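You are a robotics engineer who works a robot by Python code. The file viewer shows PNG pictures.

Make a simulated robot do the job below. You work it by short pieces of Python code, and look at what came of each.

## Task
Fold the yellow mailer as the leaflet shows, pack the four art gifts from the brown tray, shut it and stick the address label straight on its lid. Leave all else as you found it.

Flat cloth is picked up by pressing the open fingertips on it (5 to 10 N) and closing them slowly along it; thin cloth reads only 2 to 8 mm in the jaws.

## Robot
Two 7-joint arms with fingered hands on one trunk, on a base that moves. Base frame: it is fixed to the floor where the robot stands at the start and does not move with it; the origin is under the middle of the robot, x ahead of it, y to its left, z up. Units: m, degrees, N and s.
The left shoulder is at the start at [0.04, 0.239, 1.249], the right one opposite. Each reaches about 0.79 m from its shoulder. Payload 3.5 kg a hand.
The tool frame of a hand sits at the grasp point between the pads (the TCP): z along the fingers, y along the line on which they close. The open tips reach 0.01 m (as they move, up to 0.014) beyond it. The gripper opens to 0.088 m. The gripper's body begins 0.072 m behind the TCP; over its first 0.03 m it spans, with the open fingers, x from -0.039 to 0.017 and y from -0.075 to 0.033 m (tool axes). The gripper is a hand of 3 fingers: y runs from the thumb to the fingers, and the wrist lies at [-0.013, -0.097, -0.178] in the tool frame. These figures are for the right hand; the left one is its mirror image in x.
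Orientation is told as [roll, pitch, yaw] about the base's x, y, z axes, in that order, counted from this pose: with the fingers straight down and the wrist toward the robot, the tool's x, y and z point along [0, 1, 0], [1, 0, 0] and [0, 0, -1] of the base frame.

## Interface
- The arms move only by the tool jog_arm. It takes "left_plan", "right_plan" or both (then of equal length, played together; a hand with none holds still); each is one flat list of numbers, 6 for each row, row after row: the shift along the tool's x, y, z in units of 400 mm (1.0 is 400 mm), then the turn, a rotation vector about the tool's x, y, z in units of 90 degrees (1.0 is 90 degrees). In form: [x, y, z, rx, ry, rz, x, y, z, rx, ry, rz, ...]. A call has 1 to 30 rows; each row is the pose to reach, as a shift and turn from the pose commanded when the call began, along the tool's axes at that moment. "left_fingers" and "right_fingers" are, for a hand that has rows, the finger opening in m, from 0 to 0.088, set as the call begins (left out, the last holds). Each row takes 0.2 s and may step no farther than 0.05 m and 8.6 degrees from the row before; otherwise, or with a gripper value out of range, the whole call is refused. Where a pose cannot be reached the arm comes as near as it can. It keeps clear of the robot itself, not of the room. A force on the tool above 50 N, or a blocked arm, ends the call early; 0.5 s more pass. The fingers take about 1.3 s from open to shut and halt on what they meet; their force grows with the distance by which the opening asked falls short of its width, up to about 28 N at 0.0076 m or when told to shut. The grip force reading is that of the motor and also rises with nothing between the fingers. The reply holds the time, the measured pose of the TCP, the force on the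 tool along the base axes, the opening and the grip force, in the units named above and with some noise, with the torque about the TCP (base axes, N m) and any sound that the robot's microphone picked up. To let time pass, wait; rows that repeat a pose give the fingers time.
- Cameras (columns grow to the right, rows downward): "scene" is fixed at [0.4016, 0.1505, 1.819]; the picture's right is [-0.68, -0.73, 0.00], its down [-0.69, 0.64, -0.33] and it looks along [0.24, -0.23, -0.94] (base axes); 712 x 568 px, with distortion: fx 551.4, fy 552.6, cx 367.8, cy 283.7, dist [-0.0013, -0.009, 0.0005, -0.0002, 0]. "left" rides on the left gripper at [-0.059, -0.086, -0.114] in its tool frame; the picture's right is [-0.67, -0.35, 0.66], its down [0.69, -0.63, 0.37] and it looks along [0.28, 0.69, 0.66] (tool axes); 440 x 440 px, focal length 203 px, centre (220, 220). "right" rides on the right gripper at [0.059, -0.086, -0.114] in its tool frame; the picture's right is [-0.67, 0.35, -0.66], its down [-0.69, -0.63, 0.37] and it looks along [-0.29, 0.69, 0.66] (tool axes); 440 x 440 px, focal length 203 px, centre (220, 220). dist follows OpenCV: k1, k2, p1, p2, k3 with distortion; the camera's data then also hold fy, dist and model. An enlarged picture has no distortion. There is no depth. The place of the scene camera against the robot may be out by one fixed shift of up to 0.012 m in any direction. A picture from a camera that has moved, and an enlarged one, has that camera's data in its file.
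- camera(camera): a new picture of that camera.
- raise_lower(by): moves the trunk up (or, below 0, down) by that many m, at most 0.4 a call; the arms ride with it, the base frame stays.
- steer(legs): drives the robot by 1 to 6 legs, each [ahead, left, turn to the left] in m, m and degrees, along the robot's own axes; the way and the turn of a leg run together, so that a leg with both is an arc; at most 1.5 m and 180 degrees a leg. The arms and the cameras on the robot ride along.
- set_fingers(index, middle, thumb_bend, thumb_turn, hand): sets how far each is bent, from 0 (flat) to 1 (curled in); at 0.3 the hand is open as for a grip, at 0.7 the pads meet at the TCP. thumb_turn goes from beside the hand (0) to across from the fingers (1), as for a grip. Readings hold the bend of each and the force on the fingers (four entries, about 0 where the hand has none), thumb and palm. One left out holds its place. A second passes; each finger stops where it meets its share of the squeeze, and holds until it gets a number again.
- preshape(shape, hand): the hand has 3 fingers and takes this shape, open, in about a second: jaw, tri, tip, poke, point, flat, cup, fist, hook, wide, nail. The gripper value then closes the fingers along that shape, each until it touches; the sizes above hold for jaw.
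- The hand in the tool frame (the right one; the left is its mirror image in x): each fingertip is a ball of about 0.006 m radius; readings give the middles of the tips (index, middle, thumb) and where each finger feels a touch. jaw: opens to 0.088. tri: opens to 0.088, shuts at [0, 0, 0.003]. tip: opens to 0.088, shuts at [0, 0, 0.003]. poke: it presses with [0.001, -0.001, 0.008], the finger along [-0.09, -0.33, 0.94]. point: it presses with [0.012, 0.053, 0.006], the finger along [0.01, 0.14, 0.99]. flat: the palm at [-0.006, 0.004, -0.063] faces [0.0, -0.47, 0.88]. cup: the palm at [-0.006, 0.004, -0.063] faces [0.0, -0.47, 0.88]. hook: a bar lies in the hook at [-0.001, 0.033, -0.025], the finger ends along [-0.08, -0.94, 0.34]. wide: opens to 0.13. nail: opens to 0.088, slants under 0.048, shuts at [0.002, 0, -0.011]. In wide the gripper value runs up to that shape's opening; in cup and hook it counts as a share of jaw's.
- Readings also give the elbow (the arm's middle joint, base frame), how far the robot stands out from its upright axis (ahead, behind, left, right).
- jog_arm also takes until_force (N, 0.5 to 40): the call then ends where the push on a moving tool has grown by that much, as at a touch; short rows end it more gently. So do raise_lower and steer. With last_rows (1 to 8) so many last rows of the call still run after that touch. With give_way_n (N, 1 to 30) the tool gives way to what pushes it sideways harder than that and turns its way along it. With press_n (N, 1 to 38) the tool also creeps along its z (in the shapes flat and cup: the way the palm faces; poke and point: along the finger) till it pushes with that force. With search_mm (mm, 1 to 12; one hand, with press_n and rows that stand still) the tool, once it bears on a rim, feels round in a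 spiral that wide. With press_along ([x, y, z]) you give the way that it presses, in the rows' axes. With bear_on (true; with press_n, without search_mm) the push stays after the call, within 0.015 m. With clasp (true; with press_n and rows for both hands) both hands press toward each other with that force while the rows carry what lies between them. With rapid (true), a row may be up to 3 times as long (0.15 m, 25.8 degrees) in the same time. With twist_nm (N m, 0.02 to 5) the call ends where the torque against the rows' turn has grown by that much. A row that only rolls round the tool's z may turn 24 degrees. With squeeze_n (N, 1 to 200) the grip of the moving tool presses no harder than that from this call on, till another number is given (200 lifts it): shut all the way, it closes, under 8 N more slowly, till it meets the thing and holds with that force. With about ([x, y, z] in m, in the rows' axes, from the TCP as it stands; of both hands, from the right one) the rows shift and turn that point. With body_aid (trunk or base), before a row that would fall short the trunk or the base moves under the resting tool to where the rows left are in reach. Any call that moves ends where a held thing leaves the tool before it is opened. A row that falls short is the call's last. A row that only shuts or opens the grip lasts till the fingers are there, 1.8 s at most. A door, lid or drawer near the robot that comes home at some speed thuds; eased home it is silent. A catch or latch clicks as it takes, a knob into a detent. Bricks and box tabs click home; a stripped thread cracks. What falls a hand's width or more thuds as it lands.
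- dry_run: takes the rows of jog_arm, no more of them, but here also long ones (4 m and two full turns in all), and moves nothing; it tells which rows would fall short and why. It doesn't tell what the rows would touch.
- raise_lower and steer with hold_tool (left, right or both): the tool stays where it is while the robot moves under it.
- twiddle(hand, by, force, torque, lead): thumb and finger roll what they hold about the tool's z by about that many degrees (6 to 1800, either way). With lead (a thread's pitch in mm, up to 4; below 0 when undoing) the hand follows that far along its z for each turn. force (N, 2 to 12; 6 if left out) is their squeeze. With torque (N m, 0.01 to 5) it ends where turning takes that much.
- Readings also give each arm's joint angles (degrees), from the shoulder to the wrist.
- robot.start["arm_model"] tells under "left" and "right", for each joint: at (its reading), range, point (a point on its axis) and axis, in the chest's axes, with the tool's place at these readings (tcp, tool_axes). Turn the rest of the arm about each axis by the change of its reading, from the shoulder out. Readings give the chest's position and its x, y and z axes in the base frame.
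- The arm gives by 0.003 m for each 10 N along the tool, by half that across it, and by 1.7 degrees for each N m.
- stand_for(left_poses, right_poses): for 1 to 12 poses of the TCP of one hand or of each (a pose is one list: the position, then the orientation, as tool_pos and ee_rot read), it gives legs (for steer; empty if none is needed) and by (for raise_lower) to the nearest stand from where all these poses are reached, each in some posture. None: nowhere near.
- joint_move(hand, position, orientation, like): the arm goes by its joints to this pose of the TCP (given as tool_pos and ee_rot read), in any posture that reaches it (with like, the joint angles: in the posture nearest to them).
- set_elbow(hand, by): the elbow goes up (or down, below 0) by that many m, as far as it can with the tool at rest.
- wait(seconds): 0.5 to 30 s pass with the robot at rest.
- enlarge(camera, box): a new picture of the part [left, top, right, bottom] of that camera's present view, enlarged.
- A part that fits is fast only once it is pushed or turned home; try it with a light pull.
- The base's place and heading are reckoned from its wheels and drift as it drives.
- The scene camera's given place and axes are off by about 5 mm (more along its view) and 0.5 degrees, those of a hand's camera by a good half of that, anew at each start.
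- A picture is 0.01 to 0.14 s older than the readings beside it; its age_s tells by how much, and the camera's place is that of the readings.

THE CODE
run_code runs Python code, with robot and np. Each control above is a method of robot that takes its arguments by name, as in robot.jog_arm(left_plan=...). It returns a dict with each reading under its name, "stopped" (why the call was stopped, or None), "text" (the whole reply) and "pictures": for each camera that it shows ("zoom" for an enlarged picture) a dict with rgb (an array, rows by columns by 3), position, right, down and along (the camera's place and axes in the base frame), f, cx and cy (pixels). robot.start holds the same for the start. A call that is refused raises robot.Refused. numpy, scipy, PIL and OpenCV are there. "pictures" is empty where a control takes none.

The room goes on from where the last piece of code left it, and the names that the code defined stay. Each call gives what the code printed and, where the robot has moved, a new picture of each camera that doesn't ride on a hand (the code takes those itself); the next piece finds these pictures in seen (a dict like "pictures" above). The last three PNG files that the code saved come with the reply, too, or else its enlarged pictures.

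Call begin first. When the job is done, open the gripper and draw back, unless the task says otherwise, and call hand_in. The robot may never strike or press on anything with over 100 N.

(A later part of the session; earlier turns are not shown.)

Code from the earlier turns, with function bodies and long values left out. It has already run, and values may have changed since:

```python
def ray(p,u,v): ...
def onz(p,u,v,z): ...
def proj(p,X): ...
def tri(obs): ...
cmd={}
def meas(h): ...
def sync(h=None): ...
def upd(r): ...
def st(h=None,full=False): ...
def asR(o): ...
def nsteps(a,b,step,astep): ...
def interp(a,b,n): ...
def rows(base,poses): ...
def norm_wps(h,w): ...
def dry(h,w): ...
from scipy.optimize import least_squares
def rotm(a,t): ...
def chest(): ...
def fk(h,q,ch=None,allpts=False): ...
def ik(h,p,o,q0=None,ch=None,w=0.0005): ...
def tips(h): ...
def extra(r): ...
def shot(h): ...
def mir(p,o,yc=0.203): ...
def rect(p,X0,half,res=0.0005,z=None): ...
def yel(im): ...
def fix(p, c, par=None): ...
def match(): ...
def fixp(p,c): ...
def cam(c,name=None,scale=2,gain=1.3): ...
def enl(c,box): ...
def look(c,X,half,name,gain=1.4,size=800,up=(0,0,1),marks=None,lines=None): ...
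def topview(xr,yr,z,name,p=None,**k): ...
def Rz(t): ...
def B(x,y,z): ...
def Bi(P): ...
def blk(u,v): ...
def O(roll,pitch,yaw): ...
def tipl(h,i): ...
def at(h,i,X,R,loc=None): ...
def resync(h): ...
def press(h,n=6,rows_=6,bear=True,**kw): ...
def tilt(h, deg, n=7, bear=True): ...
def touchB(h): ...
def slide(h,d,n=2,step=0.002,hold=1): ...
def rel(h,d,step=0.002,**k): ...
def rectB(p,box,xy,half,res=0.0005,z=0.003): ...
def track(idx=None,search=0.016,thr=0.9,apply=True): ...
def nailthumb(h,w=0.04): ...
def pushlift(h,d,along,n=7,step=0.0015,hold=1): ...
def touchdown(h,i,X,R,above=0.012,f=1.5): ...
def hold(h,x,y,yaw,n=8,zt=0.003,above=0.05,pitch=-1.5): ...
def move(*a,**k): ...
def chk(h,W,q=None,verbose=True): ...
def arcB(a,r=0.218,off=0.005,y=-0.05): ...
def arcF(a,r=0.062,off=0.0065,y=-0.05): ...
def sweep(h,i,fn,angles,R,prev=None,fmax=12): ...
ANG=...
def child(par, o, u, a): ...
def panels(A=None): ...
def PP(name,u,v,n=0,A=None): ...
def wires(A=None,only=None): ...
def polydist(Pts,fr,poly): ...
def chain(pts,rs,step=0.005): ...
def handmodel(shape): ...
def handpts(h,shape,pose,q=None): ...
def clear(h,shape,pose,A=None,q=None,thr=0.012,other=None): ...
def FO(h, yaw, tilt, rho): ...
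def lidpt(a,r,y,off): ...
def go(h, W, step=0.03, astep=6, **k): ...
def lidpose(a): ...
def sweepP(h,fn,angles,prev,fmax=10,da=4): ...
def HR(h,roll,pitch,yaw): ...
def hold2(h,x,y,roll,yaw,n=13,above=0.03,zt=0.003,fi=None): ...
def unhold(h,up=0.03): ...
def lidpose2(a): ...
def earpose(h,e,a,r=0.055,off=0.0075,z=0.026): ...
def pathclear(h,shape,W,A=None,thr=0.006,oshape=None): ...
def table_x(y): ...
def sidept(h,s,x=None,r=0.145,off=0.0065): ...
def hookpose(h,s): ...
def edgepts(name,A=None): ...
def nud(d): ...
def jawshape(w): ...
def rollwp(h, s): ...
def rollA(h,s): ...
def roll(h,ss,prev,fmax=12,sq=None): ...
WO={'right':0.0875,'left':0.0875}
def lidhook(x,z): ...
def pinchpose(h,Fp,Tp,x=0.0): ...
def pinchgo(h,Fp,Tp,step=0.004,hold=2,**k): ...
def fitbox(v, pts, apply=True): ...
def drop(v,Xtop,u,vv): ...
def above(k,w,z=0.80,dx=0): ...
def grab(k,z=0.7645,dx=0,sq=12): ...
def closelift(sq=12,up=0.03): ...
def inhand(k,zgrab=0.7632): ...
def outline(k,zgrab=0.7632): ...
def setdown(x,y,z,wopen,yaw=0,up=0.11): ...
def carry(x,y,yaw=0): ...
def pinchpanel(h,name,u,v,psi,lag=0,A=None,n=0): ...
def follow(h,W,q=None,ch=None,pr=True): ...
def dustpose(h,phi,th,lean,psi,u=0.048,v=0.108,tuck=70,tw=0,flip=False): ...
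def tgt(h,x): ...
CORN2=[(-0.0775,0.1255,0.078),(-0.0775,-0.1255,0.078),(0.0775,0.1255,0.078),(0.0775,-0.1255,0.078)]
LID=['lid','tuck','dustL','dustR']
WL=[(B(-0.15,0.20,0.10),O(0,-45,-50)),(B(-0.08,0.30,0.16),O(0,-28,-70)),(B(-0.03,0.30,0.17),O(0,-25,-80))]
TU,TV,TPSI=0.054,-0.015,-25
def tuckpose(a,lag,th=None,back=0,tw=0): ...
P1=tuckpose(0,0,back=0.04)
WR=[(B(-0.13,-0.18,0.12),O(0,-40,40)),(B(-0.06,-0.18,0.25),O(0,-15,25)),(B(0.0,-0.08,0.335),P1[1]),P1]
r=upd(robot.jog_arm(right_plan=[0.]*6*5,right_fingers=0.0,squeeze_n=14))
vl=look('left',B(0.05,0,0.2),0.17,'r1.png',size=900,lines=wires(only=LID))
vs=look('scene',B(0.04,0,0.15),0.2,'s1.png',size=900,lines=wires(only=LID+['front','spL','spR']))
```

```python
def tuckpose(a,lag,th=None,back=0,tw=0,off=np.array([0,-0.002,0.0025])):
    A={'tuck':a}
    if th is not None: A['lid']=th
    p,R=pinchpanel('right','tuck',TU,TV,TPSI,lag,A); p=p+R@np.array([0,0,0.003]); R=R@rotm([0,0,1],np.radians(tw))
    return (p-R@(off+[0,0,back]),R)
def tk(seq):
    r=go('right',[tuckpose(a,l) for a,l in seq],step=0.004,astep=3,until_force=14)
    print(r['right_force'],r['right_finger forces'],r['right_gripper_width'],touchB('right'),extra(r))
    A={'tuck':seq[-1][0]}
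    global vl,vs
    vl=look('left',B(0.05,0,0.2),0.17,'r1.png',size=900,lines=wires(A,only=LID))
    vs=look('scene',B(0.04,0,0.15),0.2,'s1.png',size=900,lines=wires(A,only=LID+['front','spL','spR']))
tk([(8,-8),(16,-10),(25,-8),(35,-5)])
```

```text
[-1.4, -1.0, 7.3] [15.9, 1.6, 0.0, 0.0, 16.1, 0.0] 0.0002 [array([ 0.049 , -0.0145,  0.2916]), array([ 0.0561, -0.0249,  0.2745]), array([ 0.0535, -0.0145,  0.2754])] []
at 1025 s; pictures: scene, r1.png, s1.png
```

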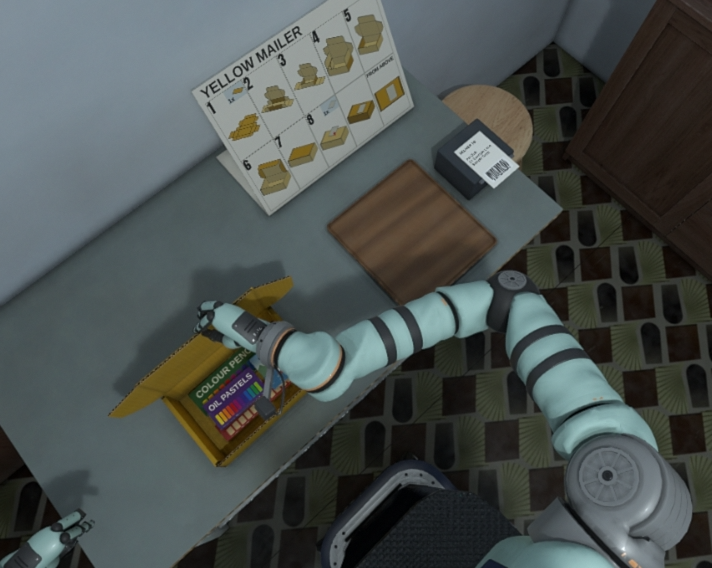

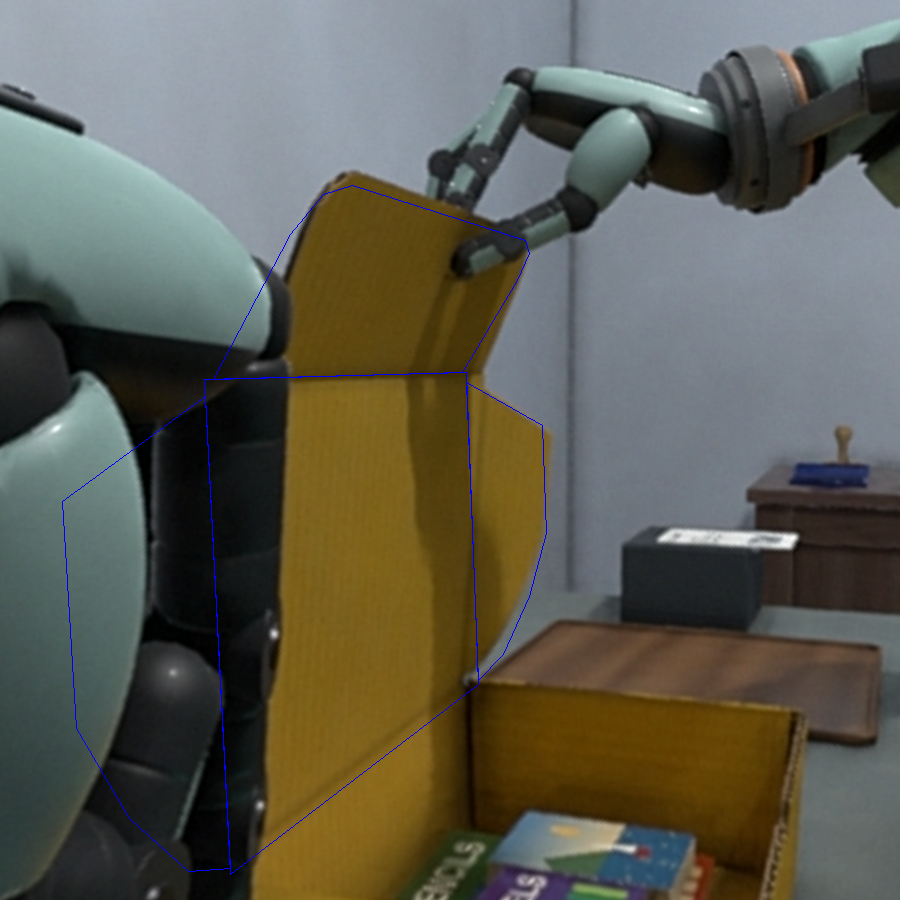

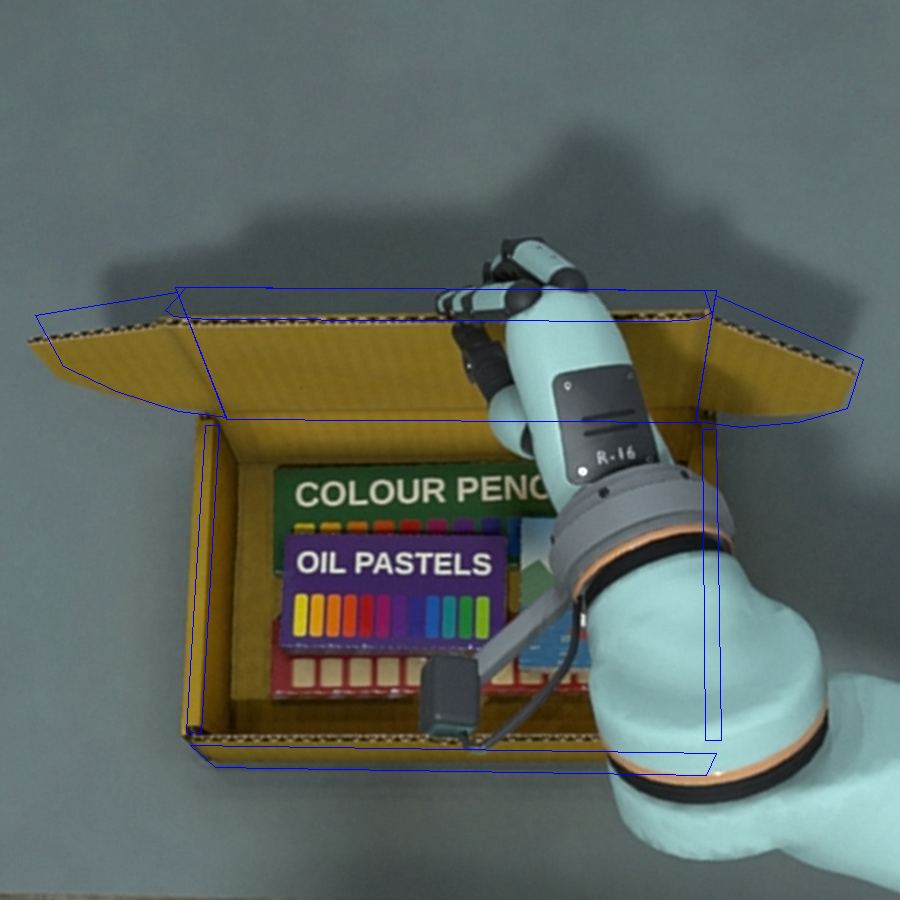

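```python
tk([(45,-2),(55,0),(65,3),(75,5)])
```

```text
[-0.1, -0.7, 5.4] [14.1, 4.0, 0.0, 0.0, 12.8, 0.0] 0.0002 [array([ 0.0336, -0.0097,  0.2487]), array([ 0.0383, -0.0239,  0.2467]), array([ 0.032 , -0.0151,  0.2459])] []
at 1028 s; pictures: scene, r1.png, s1.png
```

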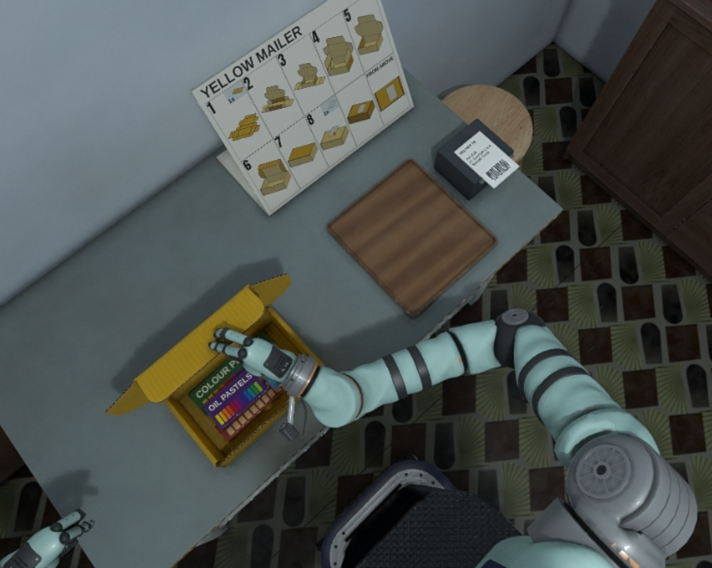

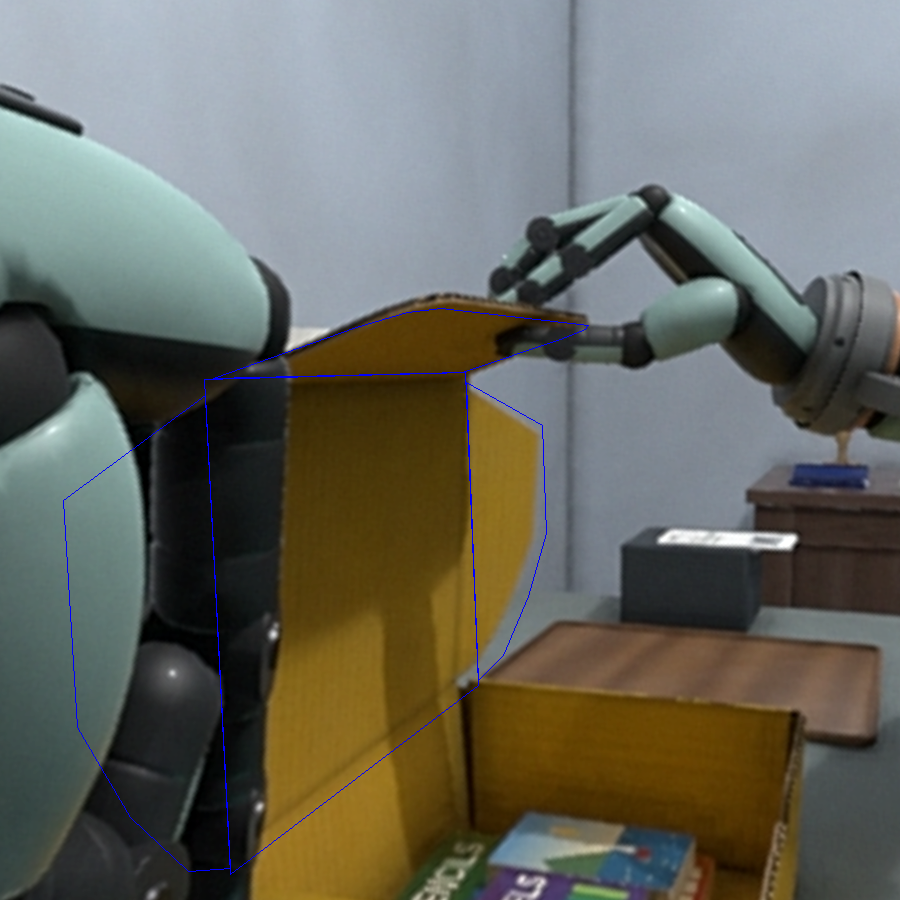

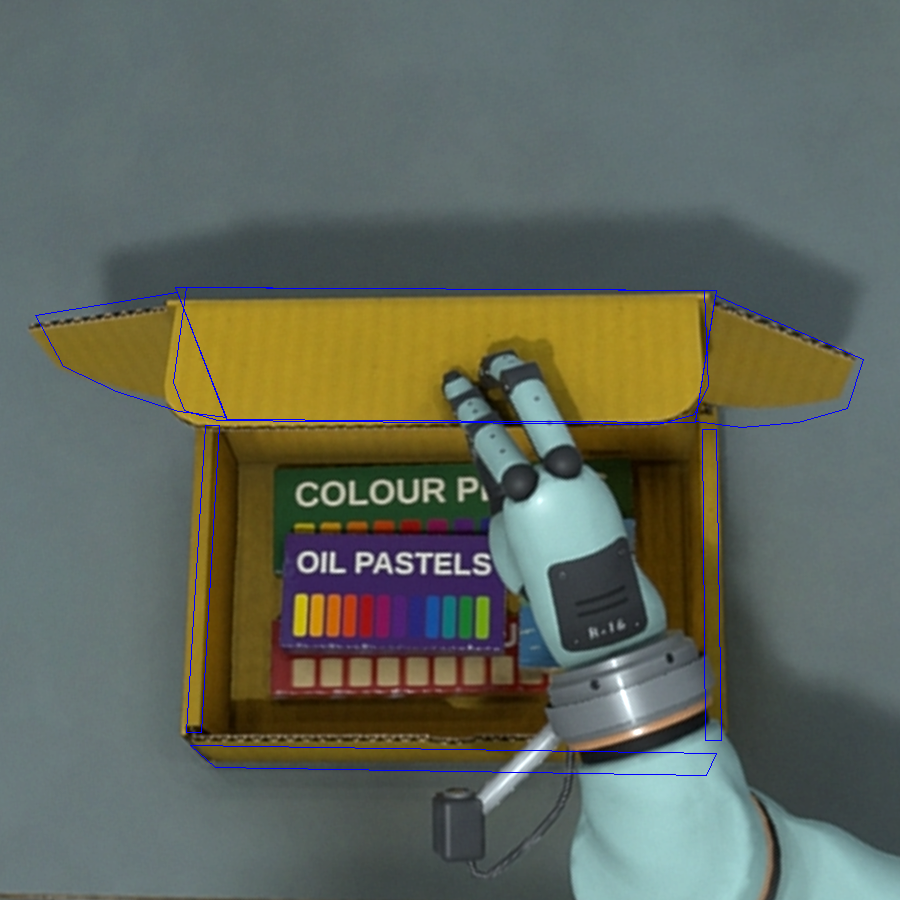

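```python
sq=[(85,8),(95,11),(104,14),(112,17)]
W=[tuckpose(a,l) for a,l in sq]; o=follow('right',W)
for (a,l),w,oo in zip(sq,W,o): print(a,[c for c in clear('right','shut',w,{'tuck':a},q=oo[0],thr=0.03) if c[2]!='tuck'])
tk(sq)
```

```text
[0.694 0.182 0.987] [ 40.  31. -64.  96. -63. -63. 142.] 0.0 0.0 margin 30
[0.694 0.182 0.977] [ 40.  29. -66.  89. -73. -68. 152.] 0.0 0.0 margin 20
[0.694 0.182 0.969] [ 41.  27. -68.  81. -80. -74. 160.] 0.0 0.0 margin 12
[0.696 0.182 0.961] [ 41.  24. -68.  73. -84. -80. 167.] 0.0 0.0 margin 5
85 []
95 []
104 [(21, 'wrist', 'front'), (25, 'wrist', 'efR'), (25, 'wrist', 'inR'), (25, 'wrist', 'sideR'), (25, 'wrist', 'spR'), (29, 'arm', 'front')]
112 [(-1, 'wrist', 'front'), (3, 'wrist', 'efR'), (4, 'wrist', 'inR'), (4, 'wrist', 'sideR'), (4, 'wrist', 'spR'), (7, 'arm', 'front'), (11, 'arm', 'efR'), (12, 'arm', 'inR'), (12, 'arm', 'sideR'), (12, 'arm', 'spR'), (17, 'cam', 'front')]
[-1.0, -1.8, 5.3] [13.9, 5.5, 0.0, 0.0, 13.7, 0.0] 0.0002 [array([ 0.0306, -0.0101,  0.2125]), array([ 0.0382, -0.0246,  0.2159]), array([ 0.0304, -0.0173,  0.2085])] []
at 1031 s; pictures: scene, r1.png, s1.png
```

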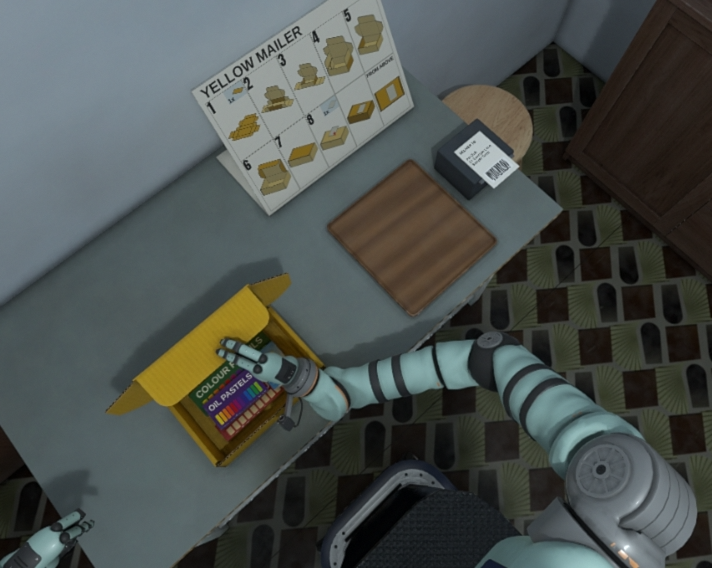

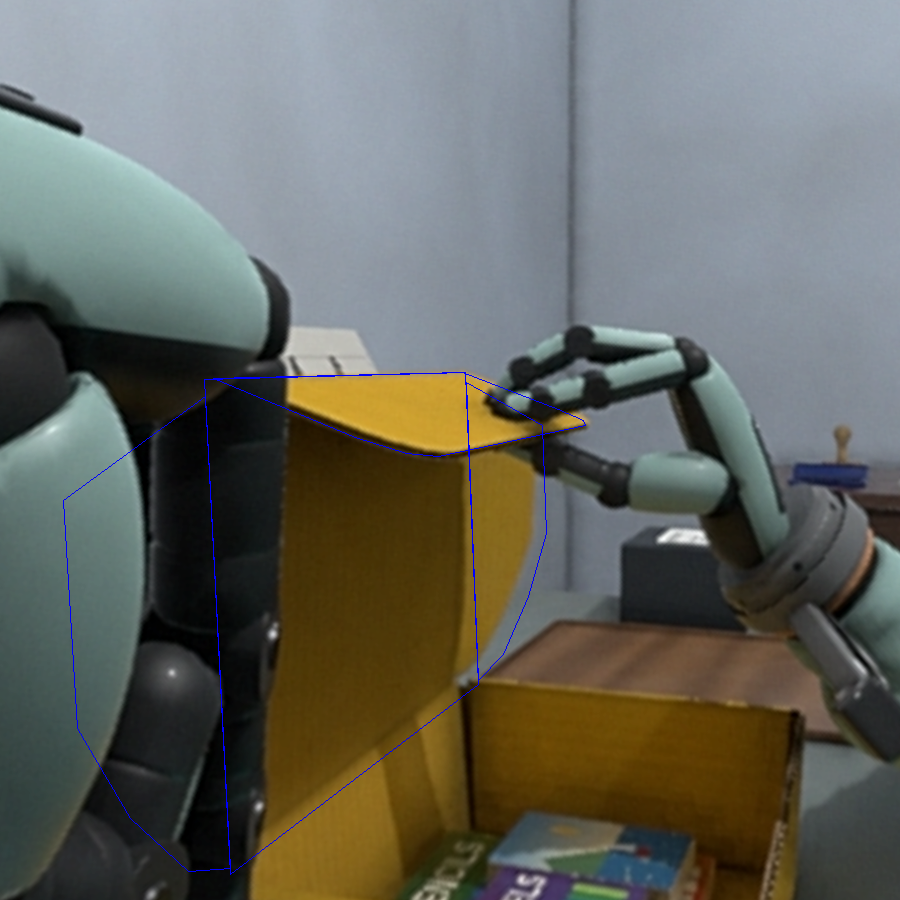

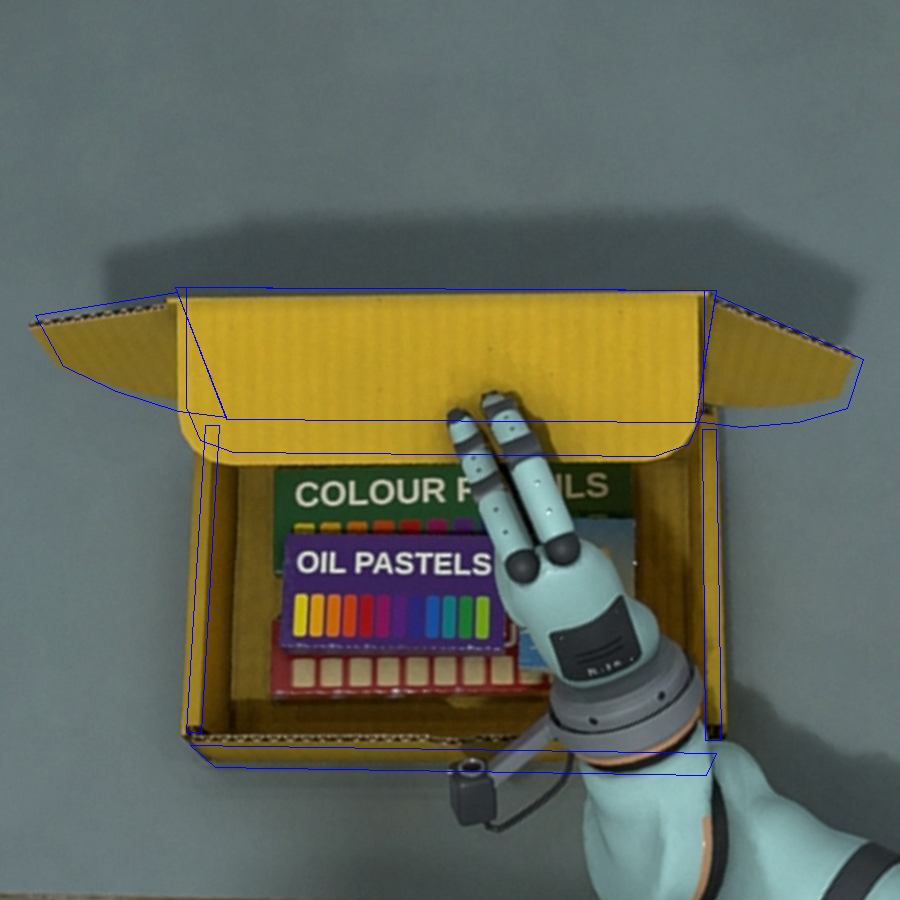

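```python
for sq in ([(104,14),(95,11),(88,8)],[(82,6),(76,4)]):
    r=go('right',[tuckpose(a,l) for a,l in sq],step=0.004,astep=3,hold=2); print(sq[-1],r['right_force'],r['right_finger forces'])
r=upd(robot.jog_arm(right_plan=[0.]*6*4,right_fingers=0.03)); st('right',True)
go('right',[tuckpose(76,4,back=0.05)],step=0.008)
go('right',[(B(-0.06,-0.25,0.20),O(0,-45,50))])
vl=look('left',B(0.05,0,0.2),0.17,'r1.png',size=900,lines=wires({'tuck':74},only=LID))
vs=look('scene',B(0.04,0,0.15),0.2,'s1.png',size=1000)
```

```text
(88, 8) [-0.3, -0.9, 2.4] [12.7, 3.0, 0.0, 0.0, 13.9, 0.0]
(76, 4) [0.5, -1.0, 0.2] [12.0, 2.5, 0.1, 0.1, 14.1, 0.0]
right pos [0.6952 0.1803 0.9941] rot [25.8, -70.0, -2.4] F [-0.1, 0.1, 0.4] w 0.0309 gf 0.1 ff [0.0, 0.0, 0.1, 0.0, 0.0, 0.1]
    joints [39.1, 31.7, -60.7, 100.9, -55.4, -59.7, 133.3] elbow [0.3785, -0.1545, 0.9864] tips [[0.0055, 0.0216, 0.0029], [-0.0092, 0.0212, 0.0033], [0.0002, -0.0214, 0.0022]]
at 1041 s; pictures: scene, r1.png, s1.png
```

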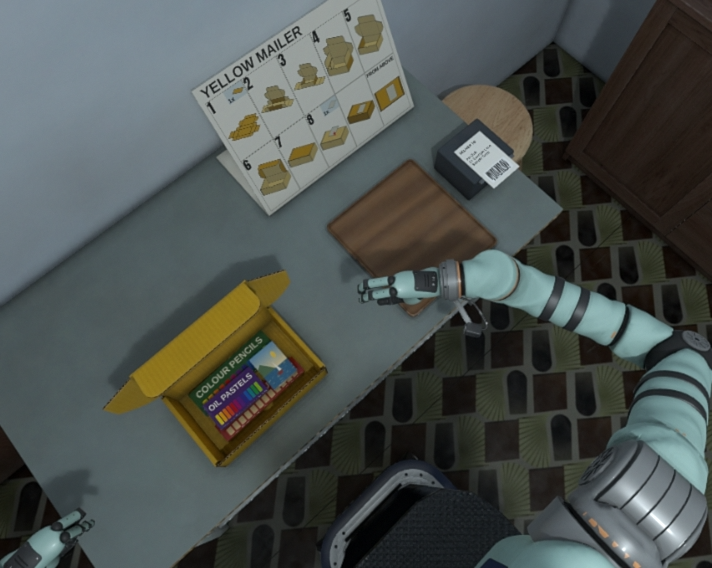

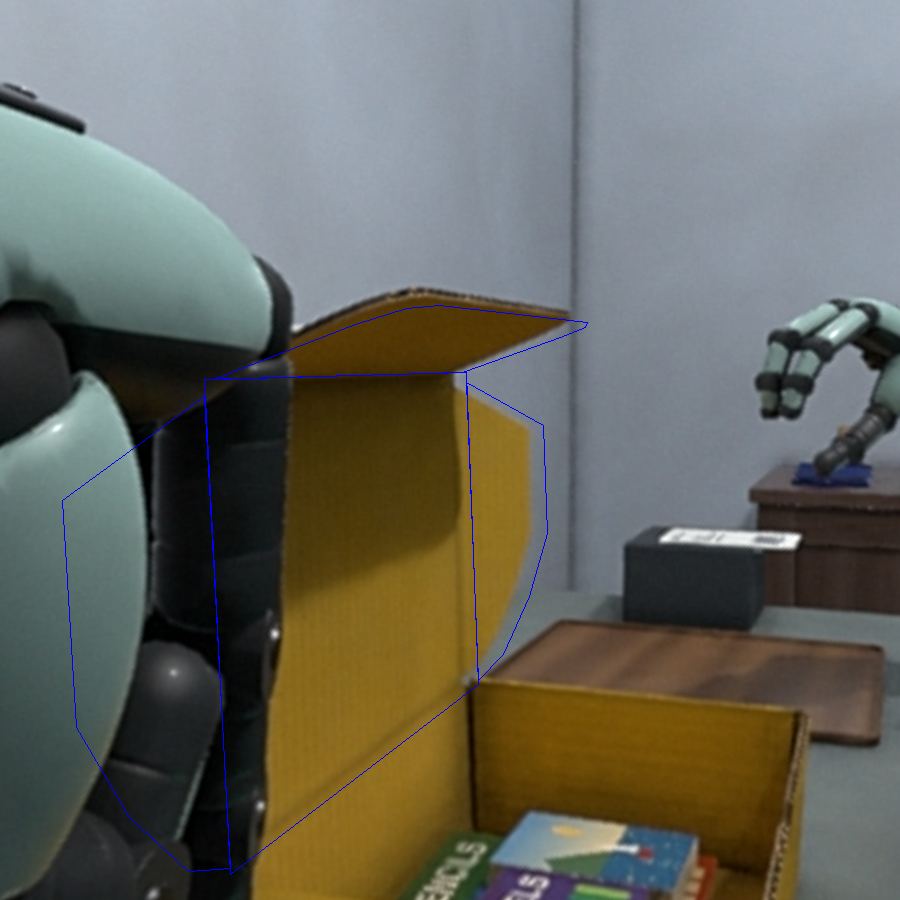

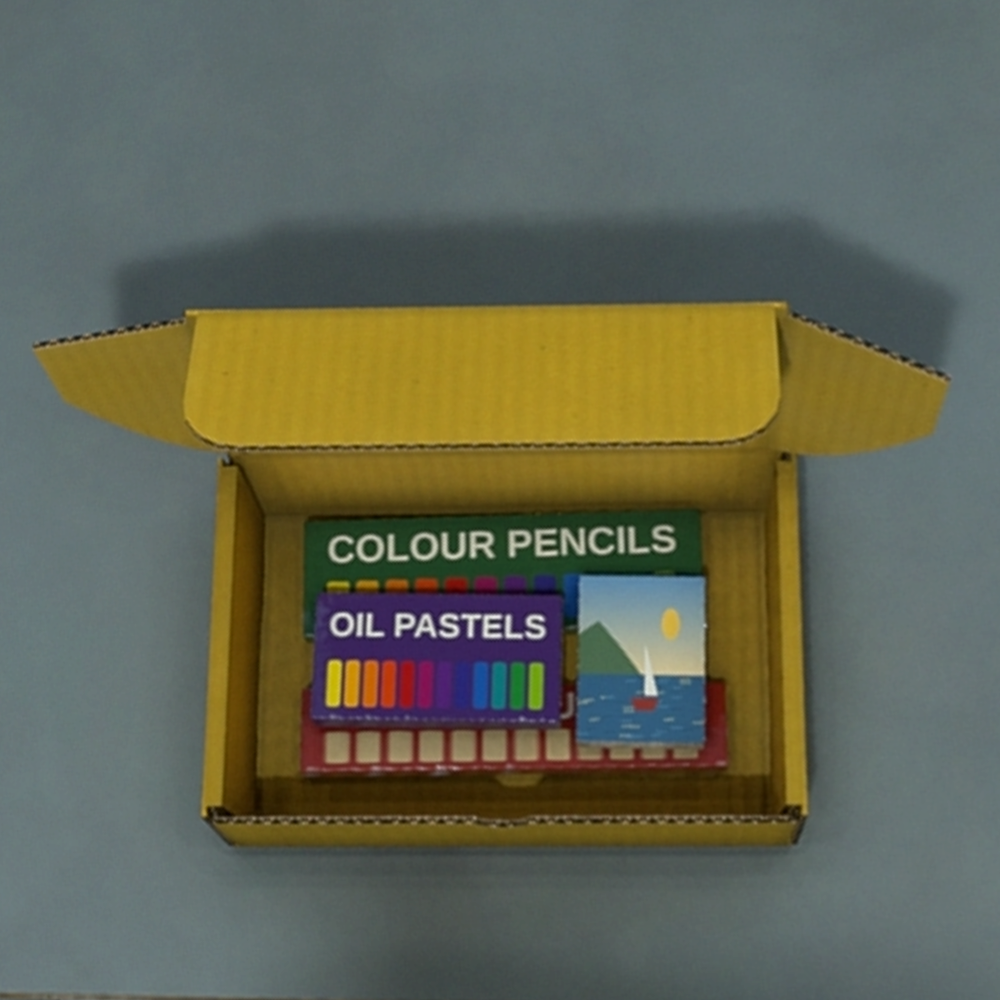

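```python
fitbox(vs,[(c,*u) for c,u in zip(CORN2,[(202,816),(808,817),(218,459),(800,457)])])
def fitang(obs,names):
    def f(x):
        A=dict(zip(names,x)); return np.concatenate([(np.array(proj(v,PP(n,u,vv,nn,A)))-px)/v['f']*np.linalg.norm(B(0,0,.15)-v['position']) for v,(n,u,vv,nn),px in obs])
    s=least_squares(f,[ANG[n] for n in names]); print(dict(zip(names,s.x.round(1))),(s.fun*1000).round(1)); return dict(zip(names,s.x))
ANG['tuck']=72
A=fitang([(vs,('lid',.151,.113,0),(186,311)),(vs,('lid',.151,-.113,0),(787,303)),(vs,('dustL',.066,.122,0),(33,346)),(vs,('dustR',.066,.122,0),(951,378)),
  (vl,('lid',.151,-.113,0),(452,374)),(vl,('tuck',.069,-.088,0),(570,316)),(vl,('dustR',.066,.122,0),(528,430))],['lid','tuck','dustL','dustR'])
ANG.update(A)
def dustW(h,seq,**k): return [dustpose(h,*s,**k)[0] for s in seq]
th0=ANG['lid']
seqN=[(17,th0,-4,45),(45,th0,7,45),(70,th0,16,45),(94,th0,25,45),(94,15,25,48),(94,30,25,52),(94,45,25,56)]
W={h:dustW(h,seqN) for h in('left','right')}
r=robot.dry_run(left_plan=rows(cmd['left'],W['left']),right_plan=rows(cmd['right'],W['right'])); print(r['text'][:1500])
```

```text
fit [0.6688 0.199 ] -0.6861447741587304 [ 0.0011  0.      0.0008 -0.     -0.0011 -0.0009 -0.0008  0.0009]
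{'lid': np.float64(-2.5), 'tuck': np.float64(72.0), 'dustL': np.float64(1.2), 'dustR': np.float64(15.8)} [ 1.8 -0.6  1.7  0.7  0.9  0.1  1.7  0.5 -0.4 -0.8 -0.   0.  -0.1 -2.1]
every row is in reach
left fingertips at the last pose, as now bent (base frame): [[0.642, 0.309, 0.872], [0.6, 0.321, 0.87], [0.607, 0.32, 0.882]]
right fingertips at the last pose, as now bent (base frame): [[0.645, 0.07, 0.87], [0.642, 0.071, 0.856], [0.628, 0.11, 0.871]]
at 1041 s; pictures: scene
```

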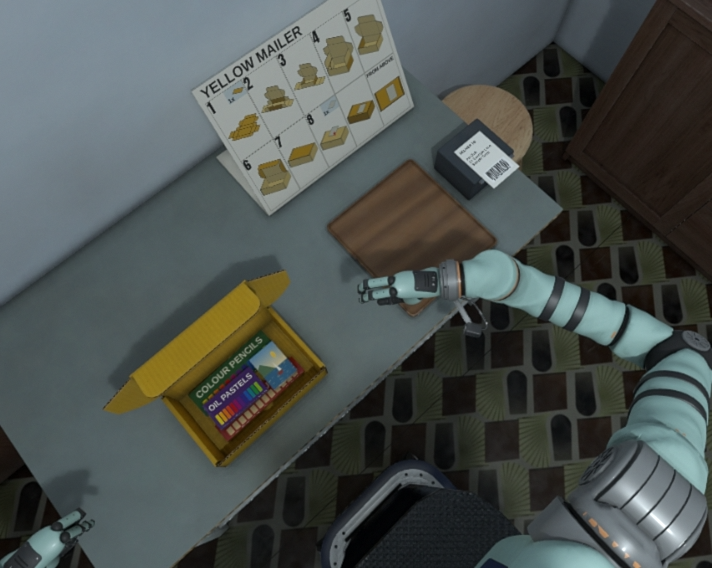

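```python
def dp(h,phi,th,lean,psi,back=0,u=0.048,v=0.108,tw=0):
    (p,R),A=dustpose(h,phi,th,lean,psi,u=u,v=v,tuck=ANG['tuck'],tw=tw)
    X=p+R@np.array([0,0,0.003]); return (X-R@np.array([0,-0.002,0.0025+back]),R)
sync('left'); sync('right')
r=upd(robot.preshape(shape='jaw',hand='left')); sync('left')
Wl=[(B(0.0,0.29,0.24),O(0,-15,-60)),dp('left',ANG['dustL'],th0,0,45,back=0.05)]
Wr=[(B(-0.02,-0.27,0.24),O(0,-25,50)),dp('right',ANG['dustR'],th0,0,45,back=0.05)]
for h,W in(('left',Wl),('right',Wr)):
    follow(h,W); print(pathclear(h,'j40',W,thr=0.012))
go('left',Wl,lf=0.03); go('right',Wr); sync('left'); sync('right'); st('left',True); st('right',True)
vl=look('left',PP('dustL',0.04,0.1),0.08,'l1.png',size=700,lines=wires(only=LID),marks=[PP('dustL',0.048,0.108)])
vr=look('right',PP('dustR',0.04,0.1),0.08,'r1.png',size=700,lines=wires(only=LID),marks=[PP('dustR',0.048,0.108)])
```

```text
[0.672 0.489 0.989] [ 38.  67. -27.  90. 128. -67. -31.] 0.0 0.0 margin 36
[0.758 0.396 0.971] [ 55.  58. -50.  81. 104. -41.  47.] 0.0 0.0 margin 60
{}
[ 0.646 -0.071  0.989] [ 23.  70. -20. 105. -87.  43. 131.] 0.0 0.0 margin 39
[0.731 0.003 0.973] [  33.    9.   21.   92. -162.   92.  170.] 0.0045 13.7 margin 2
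{}
left pos [0.7588 0.3966 0.9726] rot [-44.9, 3.2, 0.3] F [0.4, -0.1, 0.8] w 0.0319 gf 0.1 ff [0.1, 0.1, 0.1, 0.0, 0.1, 0.1]
    joints [57.0, 60.6, -54.1, 82.4, 106.9, -38.9, 46.9] elbow [0.4054, 0.6542, 1.1286] tips [[-0.0049, 0.0201, 0.0027], [0.0089, 0.0213, 0.0033], [0.0005, -0.0203, 0.0021]]
right pos [0.7323 0.0025 0.9724] rot [44.4, 3.3, -16.7] F [0.1, 0.1, 0.1] w 0.0309 gf 0.1 ff [0.0, 0.0, 0.0, 0.1, 0.0, 0.0]
    joints [97.5, 68.3, -117.6, 101.2, 13.4, -15.7, 165.7] elbow [0.4223, -0.2393, 1.2726] tips [[0.0055, 0.0216, 0.0029], [-0.0092, 0.0212, 0.0033], [0.0002, -0.0214, 0.0022]]
at 1050 s; pictures: scene, l1.png, r1.png
```

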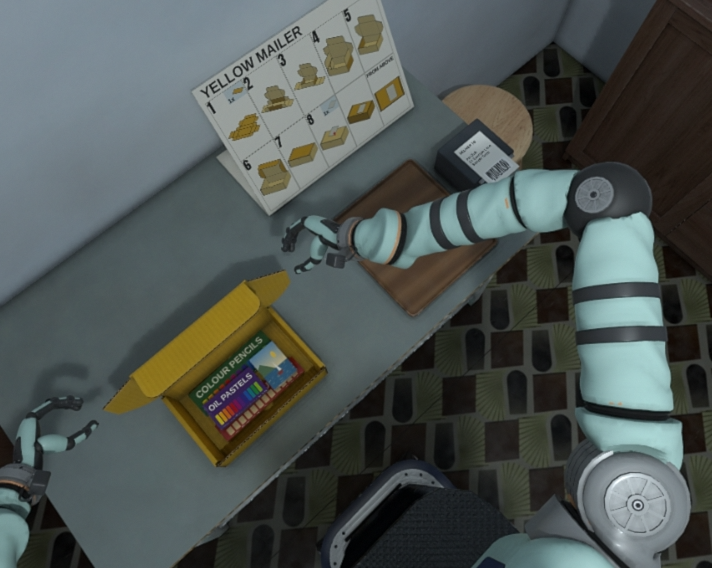

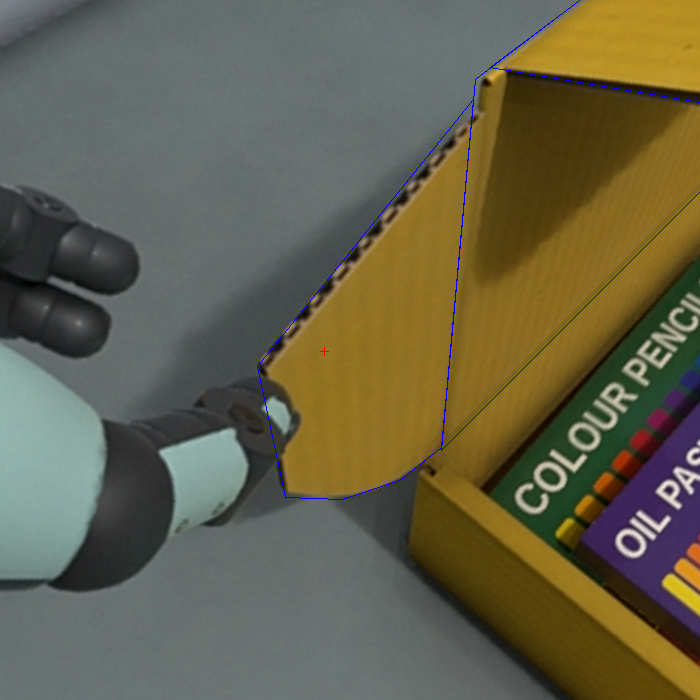

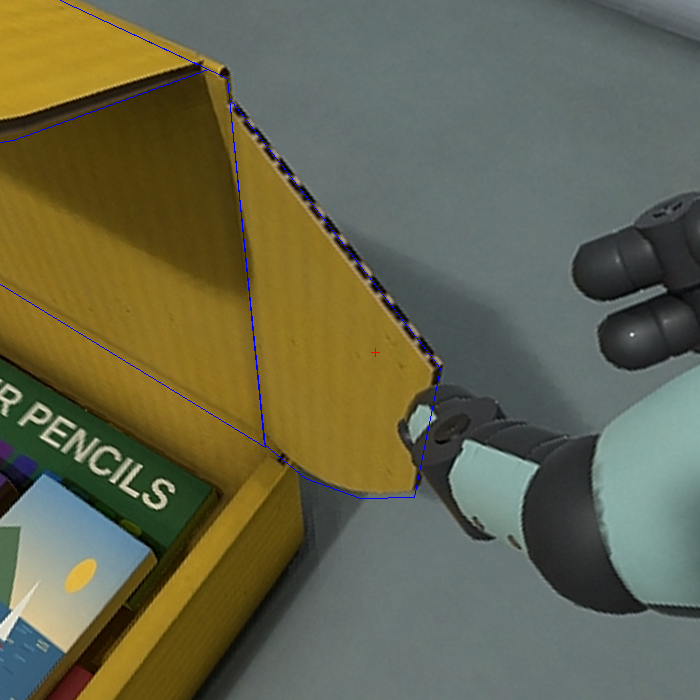

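```python
r=upd(robot.set_elbow(hand='right',by=-0.17)); print(extra(r)); sync('right'); st('right',True)
r=upd(robot.set_elbow(hand='left',by=-0.04)); print(extra(r)); sync('left'); st('left',True)
def fullseq(h):
    f0=ANG['dustL' if h=='left' else 'dustR']
    return [(f0,th0,0,45),(25,th0,-4,45),(45,th0,5,45),(70,th0,15,45),(97,th0,25,45),(97,15,25,48),(97,30,25,52),(97,45,25,56)]
W={h:[dp(h,*s) for s in fullseq(h)] for h in('left','right')}
r=robot.dry_run(left_plan=rows(cmd['left'],W['left']),right_plan=rows(cmd['right'],W['right'])); print(r['text'][:600])
for h in W: print(h); follow(h,W[h])
```

```text
[]
right pos [0.7319 0.0027 0.973 ] rot [44.3, 3.3, -16.6] F [0.5, -0.2, 0.5] w 0.0309 gf 0.1 ff [0.1, 0.1, 0.0, 0.0, 0.0, 0.0]
    joints [45.0, 60.2, -42.3, 100.1, 66.2, -47.5, 94.3] elbow [0.3729, -0.2674, 1.1002] tips [[0.0055, 0.0216, 0.0029], [-0.0092, 0.0212, 0.0033], [0.0002, -0.0214, 0.0022]]
[]
left pos [0.7583 0.3963 0.9726] rot [-44.8, 3.2, 0.4] F [0.1, 0.6, 0.1] w 0.0319 gf 0.1 ff [0.0, 0.1, 0.0, 0.1, 0.0, 0.0]
    joints [48.2, 53.2, -36.7, 81.6, 98.8, -51.2, 50.3] elbow [0.4013, 0.6384, 1.0872] tips [[-0.0049, 0.0201, 0.0027], [0.0089, 0.0213, 0.0033], [0.0005, -0.0203, 0.0021]]
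every row is in reach
left fingertips at the last pose, as now bent (base frame): [[0.649, 0.325, 0.87], [0.647, 0.325, 0.856], [0.633, 0.287, 0.872]]
right fingertips at the last pose, as now bent (base frame): [[0.645, 0.07, 0.871], [0.642, 0.071, 0.857], [0.629, 0.11, 0.873]]
left
[0.756 0.361 0.936] [ 47.  48. -39.  80.  91. -47.  52.] 0.0 0.0 margin 64
[0.736 0.357 0.937] [ 37.  43. -34. 102.  41. -63. 111.] 0.0 0.0 margin 42
[0.721 0.348 0.938] [ 35.  36. -31. 106.  39. -85. 130.] 0.0 0.0 margin 38
[0.709 0.331 0.938] [  34.   22.  -27.  107.   34. -108.  150.] 0.0 0.0 margin 22
[0.705 0.308 0.938] [  34.    5.  -23.  102.   23. -122.  168.] 0.0 0.0 margin 4
[0.674 0.309 0.92 ] [  22.    9.  -32.  109.    2. -103.  170.] 0.0 0.0 margin 2
[0.652 0.309 0.897] [ 11.   7. -34. 108. -23. -82. 170.] 0.0 0.0 margin 2
[0.637 0.309 0.87 ] [ -3.  -7. -24. 101. -60. -47. 170.] 0.0 0.0 margin 2
right
[0.74  0.037 0.937] [ 45.  52. -44.  95.  58. -47.  96.] 0.0 0.0 margin 49
[0.732 0.039 0.937] [ 39.  46. -38. 103.  40. -62. 117.] 0.0 0.0 margin 41
[0.718 0.049 0.938] [ 37.  39. -35. 107.  40. -84. 136.] 0.0 0.0 margin 36
[0.706 0.066 0.938] [  36.   25.  -31.  108.   37. -109.  157.] 0.0 0.0 margin 15
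[0.703 0.089 0.938] [  34.    5.  -23.  102.   23. -123.  170.] 0.0 0.0 margin 2
[0.671 0.089 0.92 ] [  22.    8.  -32.  109.    0. -104.  170.] 0.0 0.0 margin 2
[0.65  0.089 0.897] [ 10.   5. -33. 108. -24. -82. 170.] 0.0 0.0 margin 2
[0.635 0.09  0.87 ] [ -4. -10. -23. 100. -63. -46. 170.] 0.0 0.0 margin 2
at 1053 s; pictures: scene
```

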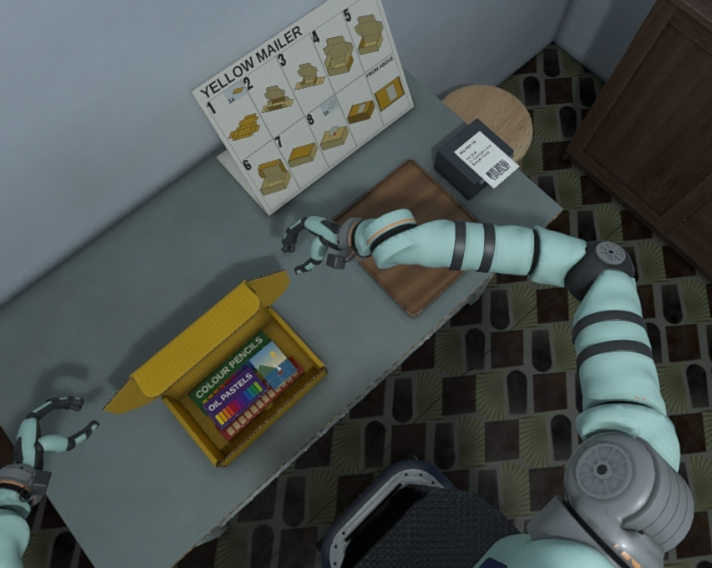

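```python
for tw in(-10,0,10):
    o=follow('right',[dp('right',*s,tw=tw*min(1,i/4)) for i,s in enumerate(fullseq('right'))],pr=False); print(tw,np.round(o[4][0]),np.round(o[-1][0]))
P={h:dp(h,*fullseq(h)[0]) for h in('left','right')}
r=move(left=P['left'],right=P['right'],step=0.008,quiet=True,until_force=4); print(r['stopped'],r['left_finger forces'],r['right_finger forces'])
r=upd(robot.jog_arm(left_plan=[0.]*6*5,right_plan=[0.]*6*5,left_fingers=0.0,right_fingers=0.0,squeeze_n=12))
for h in('left','right'): st(h,True); print(touchB(h),Bi(PP('dustL' if h=='left' else 'dustR',0.048,0.108)))
vs=look('scene',B(0.04,0,0.15),0.22,'s1.png',size=1000,lines=wires(only=LID+['front','spL','spR']))
```

```text
-10 [  34.   11.  -30.  104.   22. -119.  166.] [ -8. -19. -14.  97. -90. -30. 170.]
0 [  34.    5.  -23.  102.   23. -123.  170.] [ -4. -10. -23. 100. -63. -46. 170.]
10 [  34.   -4.  -14.  100.   20. -126.  170.] [ -3.  -9. -24. 103. -50. -52. 170.]
None [0.0, 0.1, 0.0, 0.1, 0.0, 0.0] [0.0, 0.1, 0.0, 0.0, 0.1, 0.0]
left pos [0.7569 0.3592 0.9358] rot [-45.2, 2.9, 0.8] F [1.2, 1.0, -0.3] w 0.0 gf 12.2 ff [9.6, 2.4, 0.1, 0.1, 11.4, 0.0]
    joints [47.0, 48.1, -39.5, 81.4, 89.9, -46.0, 53.6] elbow [0.4056, 0.6199, 1.0644] tips [[-0.0072, 0.0019, 0.0024], [0.0102, 0.0031, 0.0021], [0.0003, -0.0079, 0.0025]]
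[array([0.0844, 0.1544, 0.19  ]), array([0.085 , 0.1656, 0.1784]), array([0.082 , 0.1595, 0.1858])] [0.0833 0.161  0.1854]
right pos [0.7393 0.0368 0.9369] rot [44.0, 2.7, -16.1] F [-0.2, -0.6, -0.5] w 0.0 gf 11.9 ff [6.9, 4.2, 0.0, 0.0, 11.0, 0.0]
    joints [44.5, 52.7, -44.0, 96.3, 58.2, -47.1, 95.9] elbow [0.3859, -0.2426, 1.0729] tips [[0.0053, 0.0022, 0.0034], [-0.0088, 0.002, 0.0029], [-0.0005, -0.0086, 0.0013]]
[array([ 0.072 , -0.1559,  0.1892]), array([ 0.0691, -0.1656,  0.179 ]), array([ 0.0682, -0.159 ,  0.1865])] [ 0.0712 -0.1592  0.186 ]
at 1059 s; pictures: scene, s1.png
```

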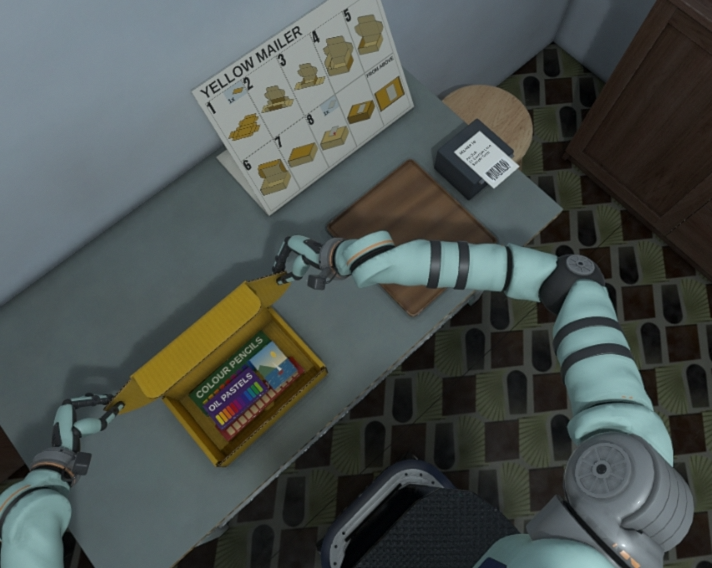

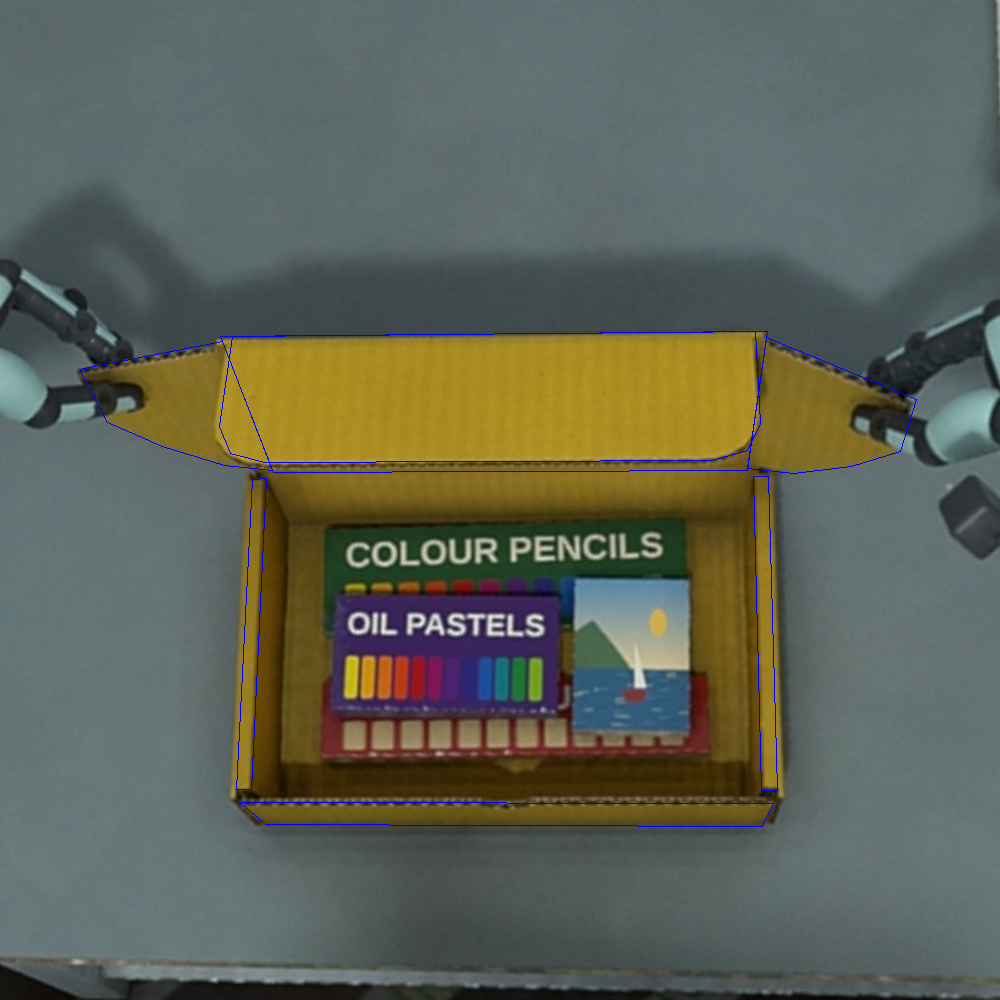

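```python
DS=np.array([ANG['dustL'],ANG['dustR'],th0,0,45.])
OFF={'left':np.zeros(3),'right':np.zeros(3)}
def dstep(targets,da=3,show=True,f=12,**k):
    global DS,vs
    WL=[];WR=[];cur=DS.copy()
    for t in targets:
        t=np.array(t,float); n=int(np.ceil(np.abs(t-cur).max()/da)) or 1
        for i in range(1,n+1):
            s=cur+(t-cur)*i/n
            for h,Wx,ph in(('left',WL,s[0]),('right',WR,s[1])):
                p,R=dp(h,ph,*s[2:],**k); Wx.append((p+OFF[h],R))
        cur=t
    assert len(WL)<=30
    r=robot.dry_run(left_plan=rows(cmd['left'],WL),right_plan=rows(cmd['right'],WR))
    if 'every row is in reach' not in r['text']: print(r['text'][:500]); raise RuntimeError('reach')
    r=move(left=WL,right=WR,step=0.02,astep=8,quiet=True,until_force=f); DS=cur
    for h in('left','right'): print(h,r[h+'_force'],r[h+'_finger forces'],r[h+'_gripper_width'],touchB(h),r[h+'_joint angles'],'err',np.round(meas(h)[0]-cmd[h][0],4))
    print(extra(r))
    A={'dustL':cur[0],'dustR':cur[1],'lid':cur[2]}
    if show: vs=look('scene',B(0.02,0,0.13),0.2,'s1.png',size=1000,lines=wires(A,only=LID+['front','spL','spR']))
    return r
r=dstep([(12,20,th0,-8,45),(26,27,th0,-6,45),(45,45,th0,3,45)])
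```

```text
left [-1.3, 4.7, -0.8] [8.3, 5.8, 0.0, 0.0, 12.8, 0.0] 0.0 [array([0.0538, 0.144 , 0.1935]), array([0.0491, 0.1546, 0.1818]), array([0.0507, 0.1456, 0.189 ])] [32.3, 30.4, -26.6, 107.5, 34.5, -87.6, 127.3] err [0.0006 0.0003 0.001 ]
right [0.3, -3.4, 0.1] [10.4, 3.6, 0.0, 0.0, 10.3, 0.0] 0.0 [array([ 0.0553, -0.1463,  0.1894]), array([ 0.046 , -0.1519,  0.1812]), array([ 0.0494, -0.1474,  0.1888])] [35.8, 37.4, -34.0, 108.7, 36.7, -87.0, 136.4] err [-0.0002 -0.0013 -0.0005]
[]
at 1063 s; pictures: scene, s1.png
```

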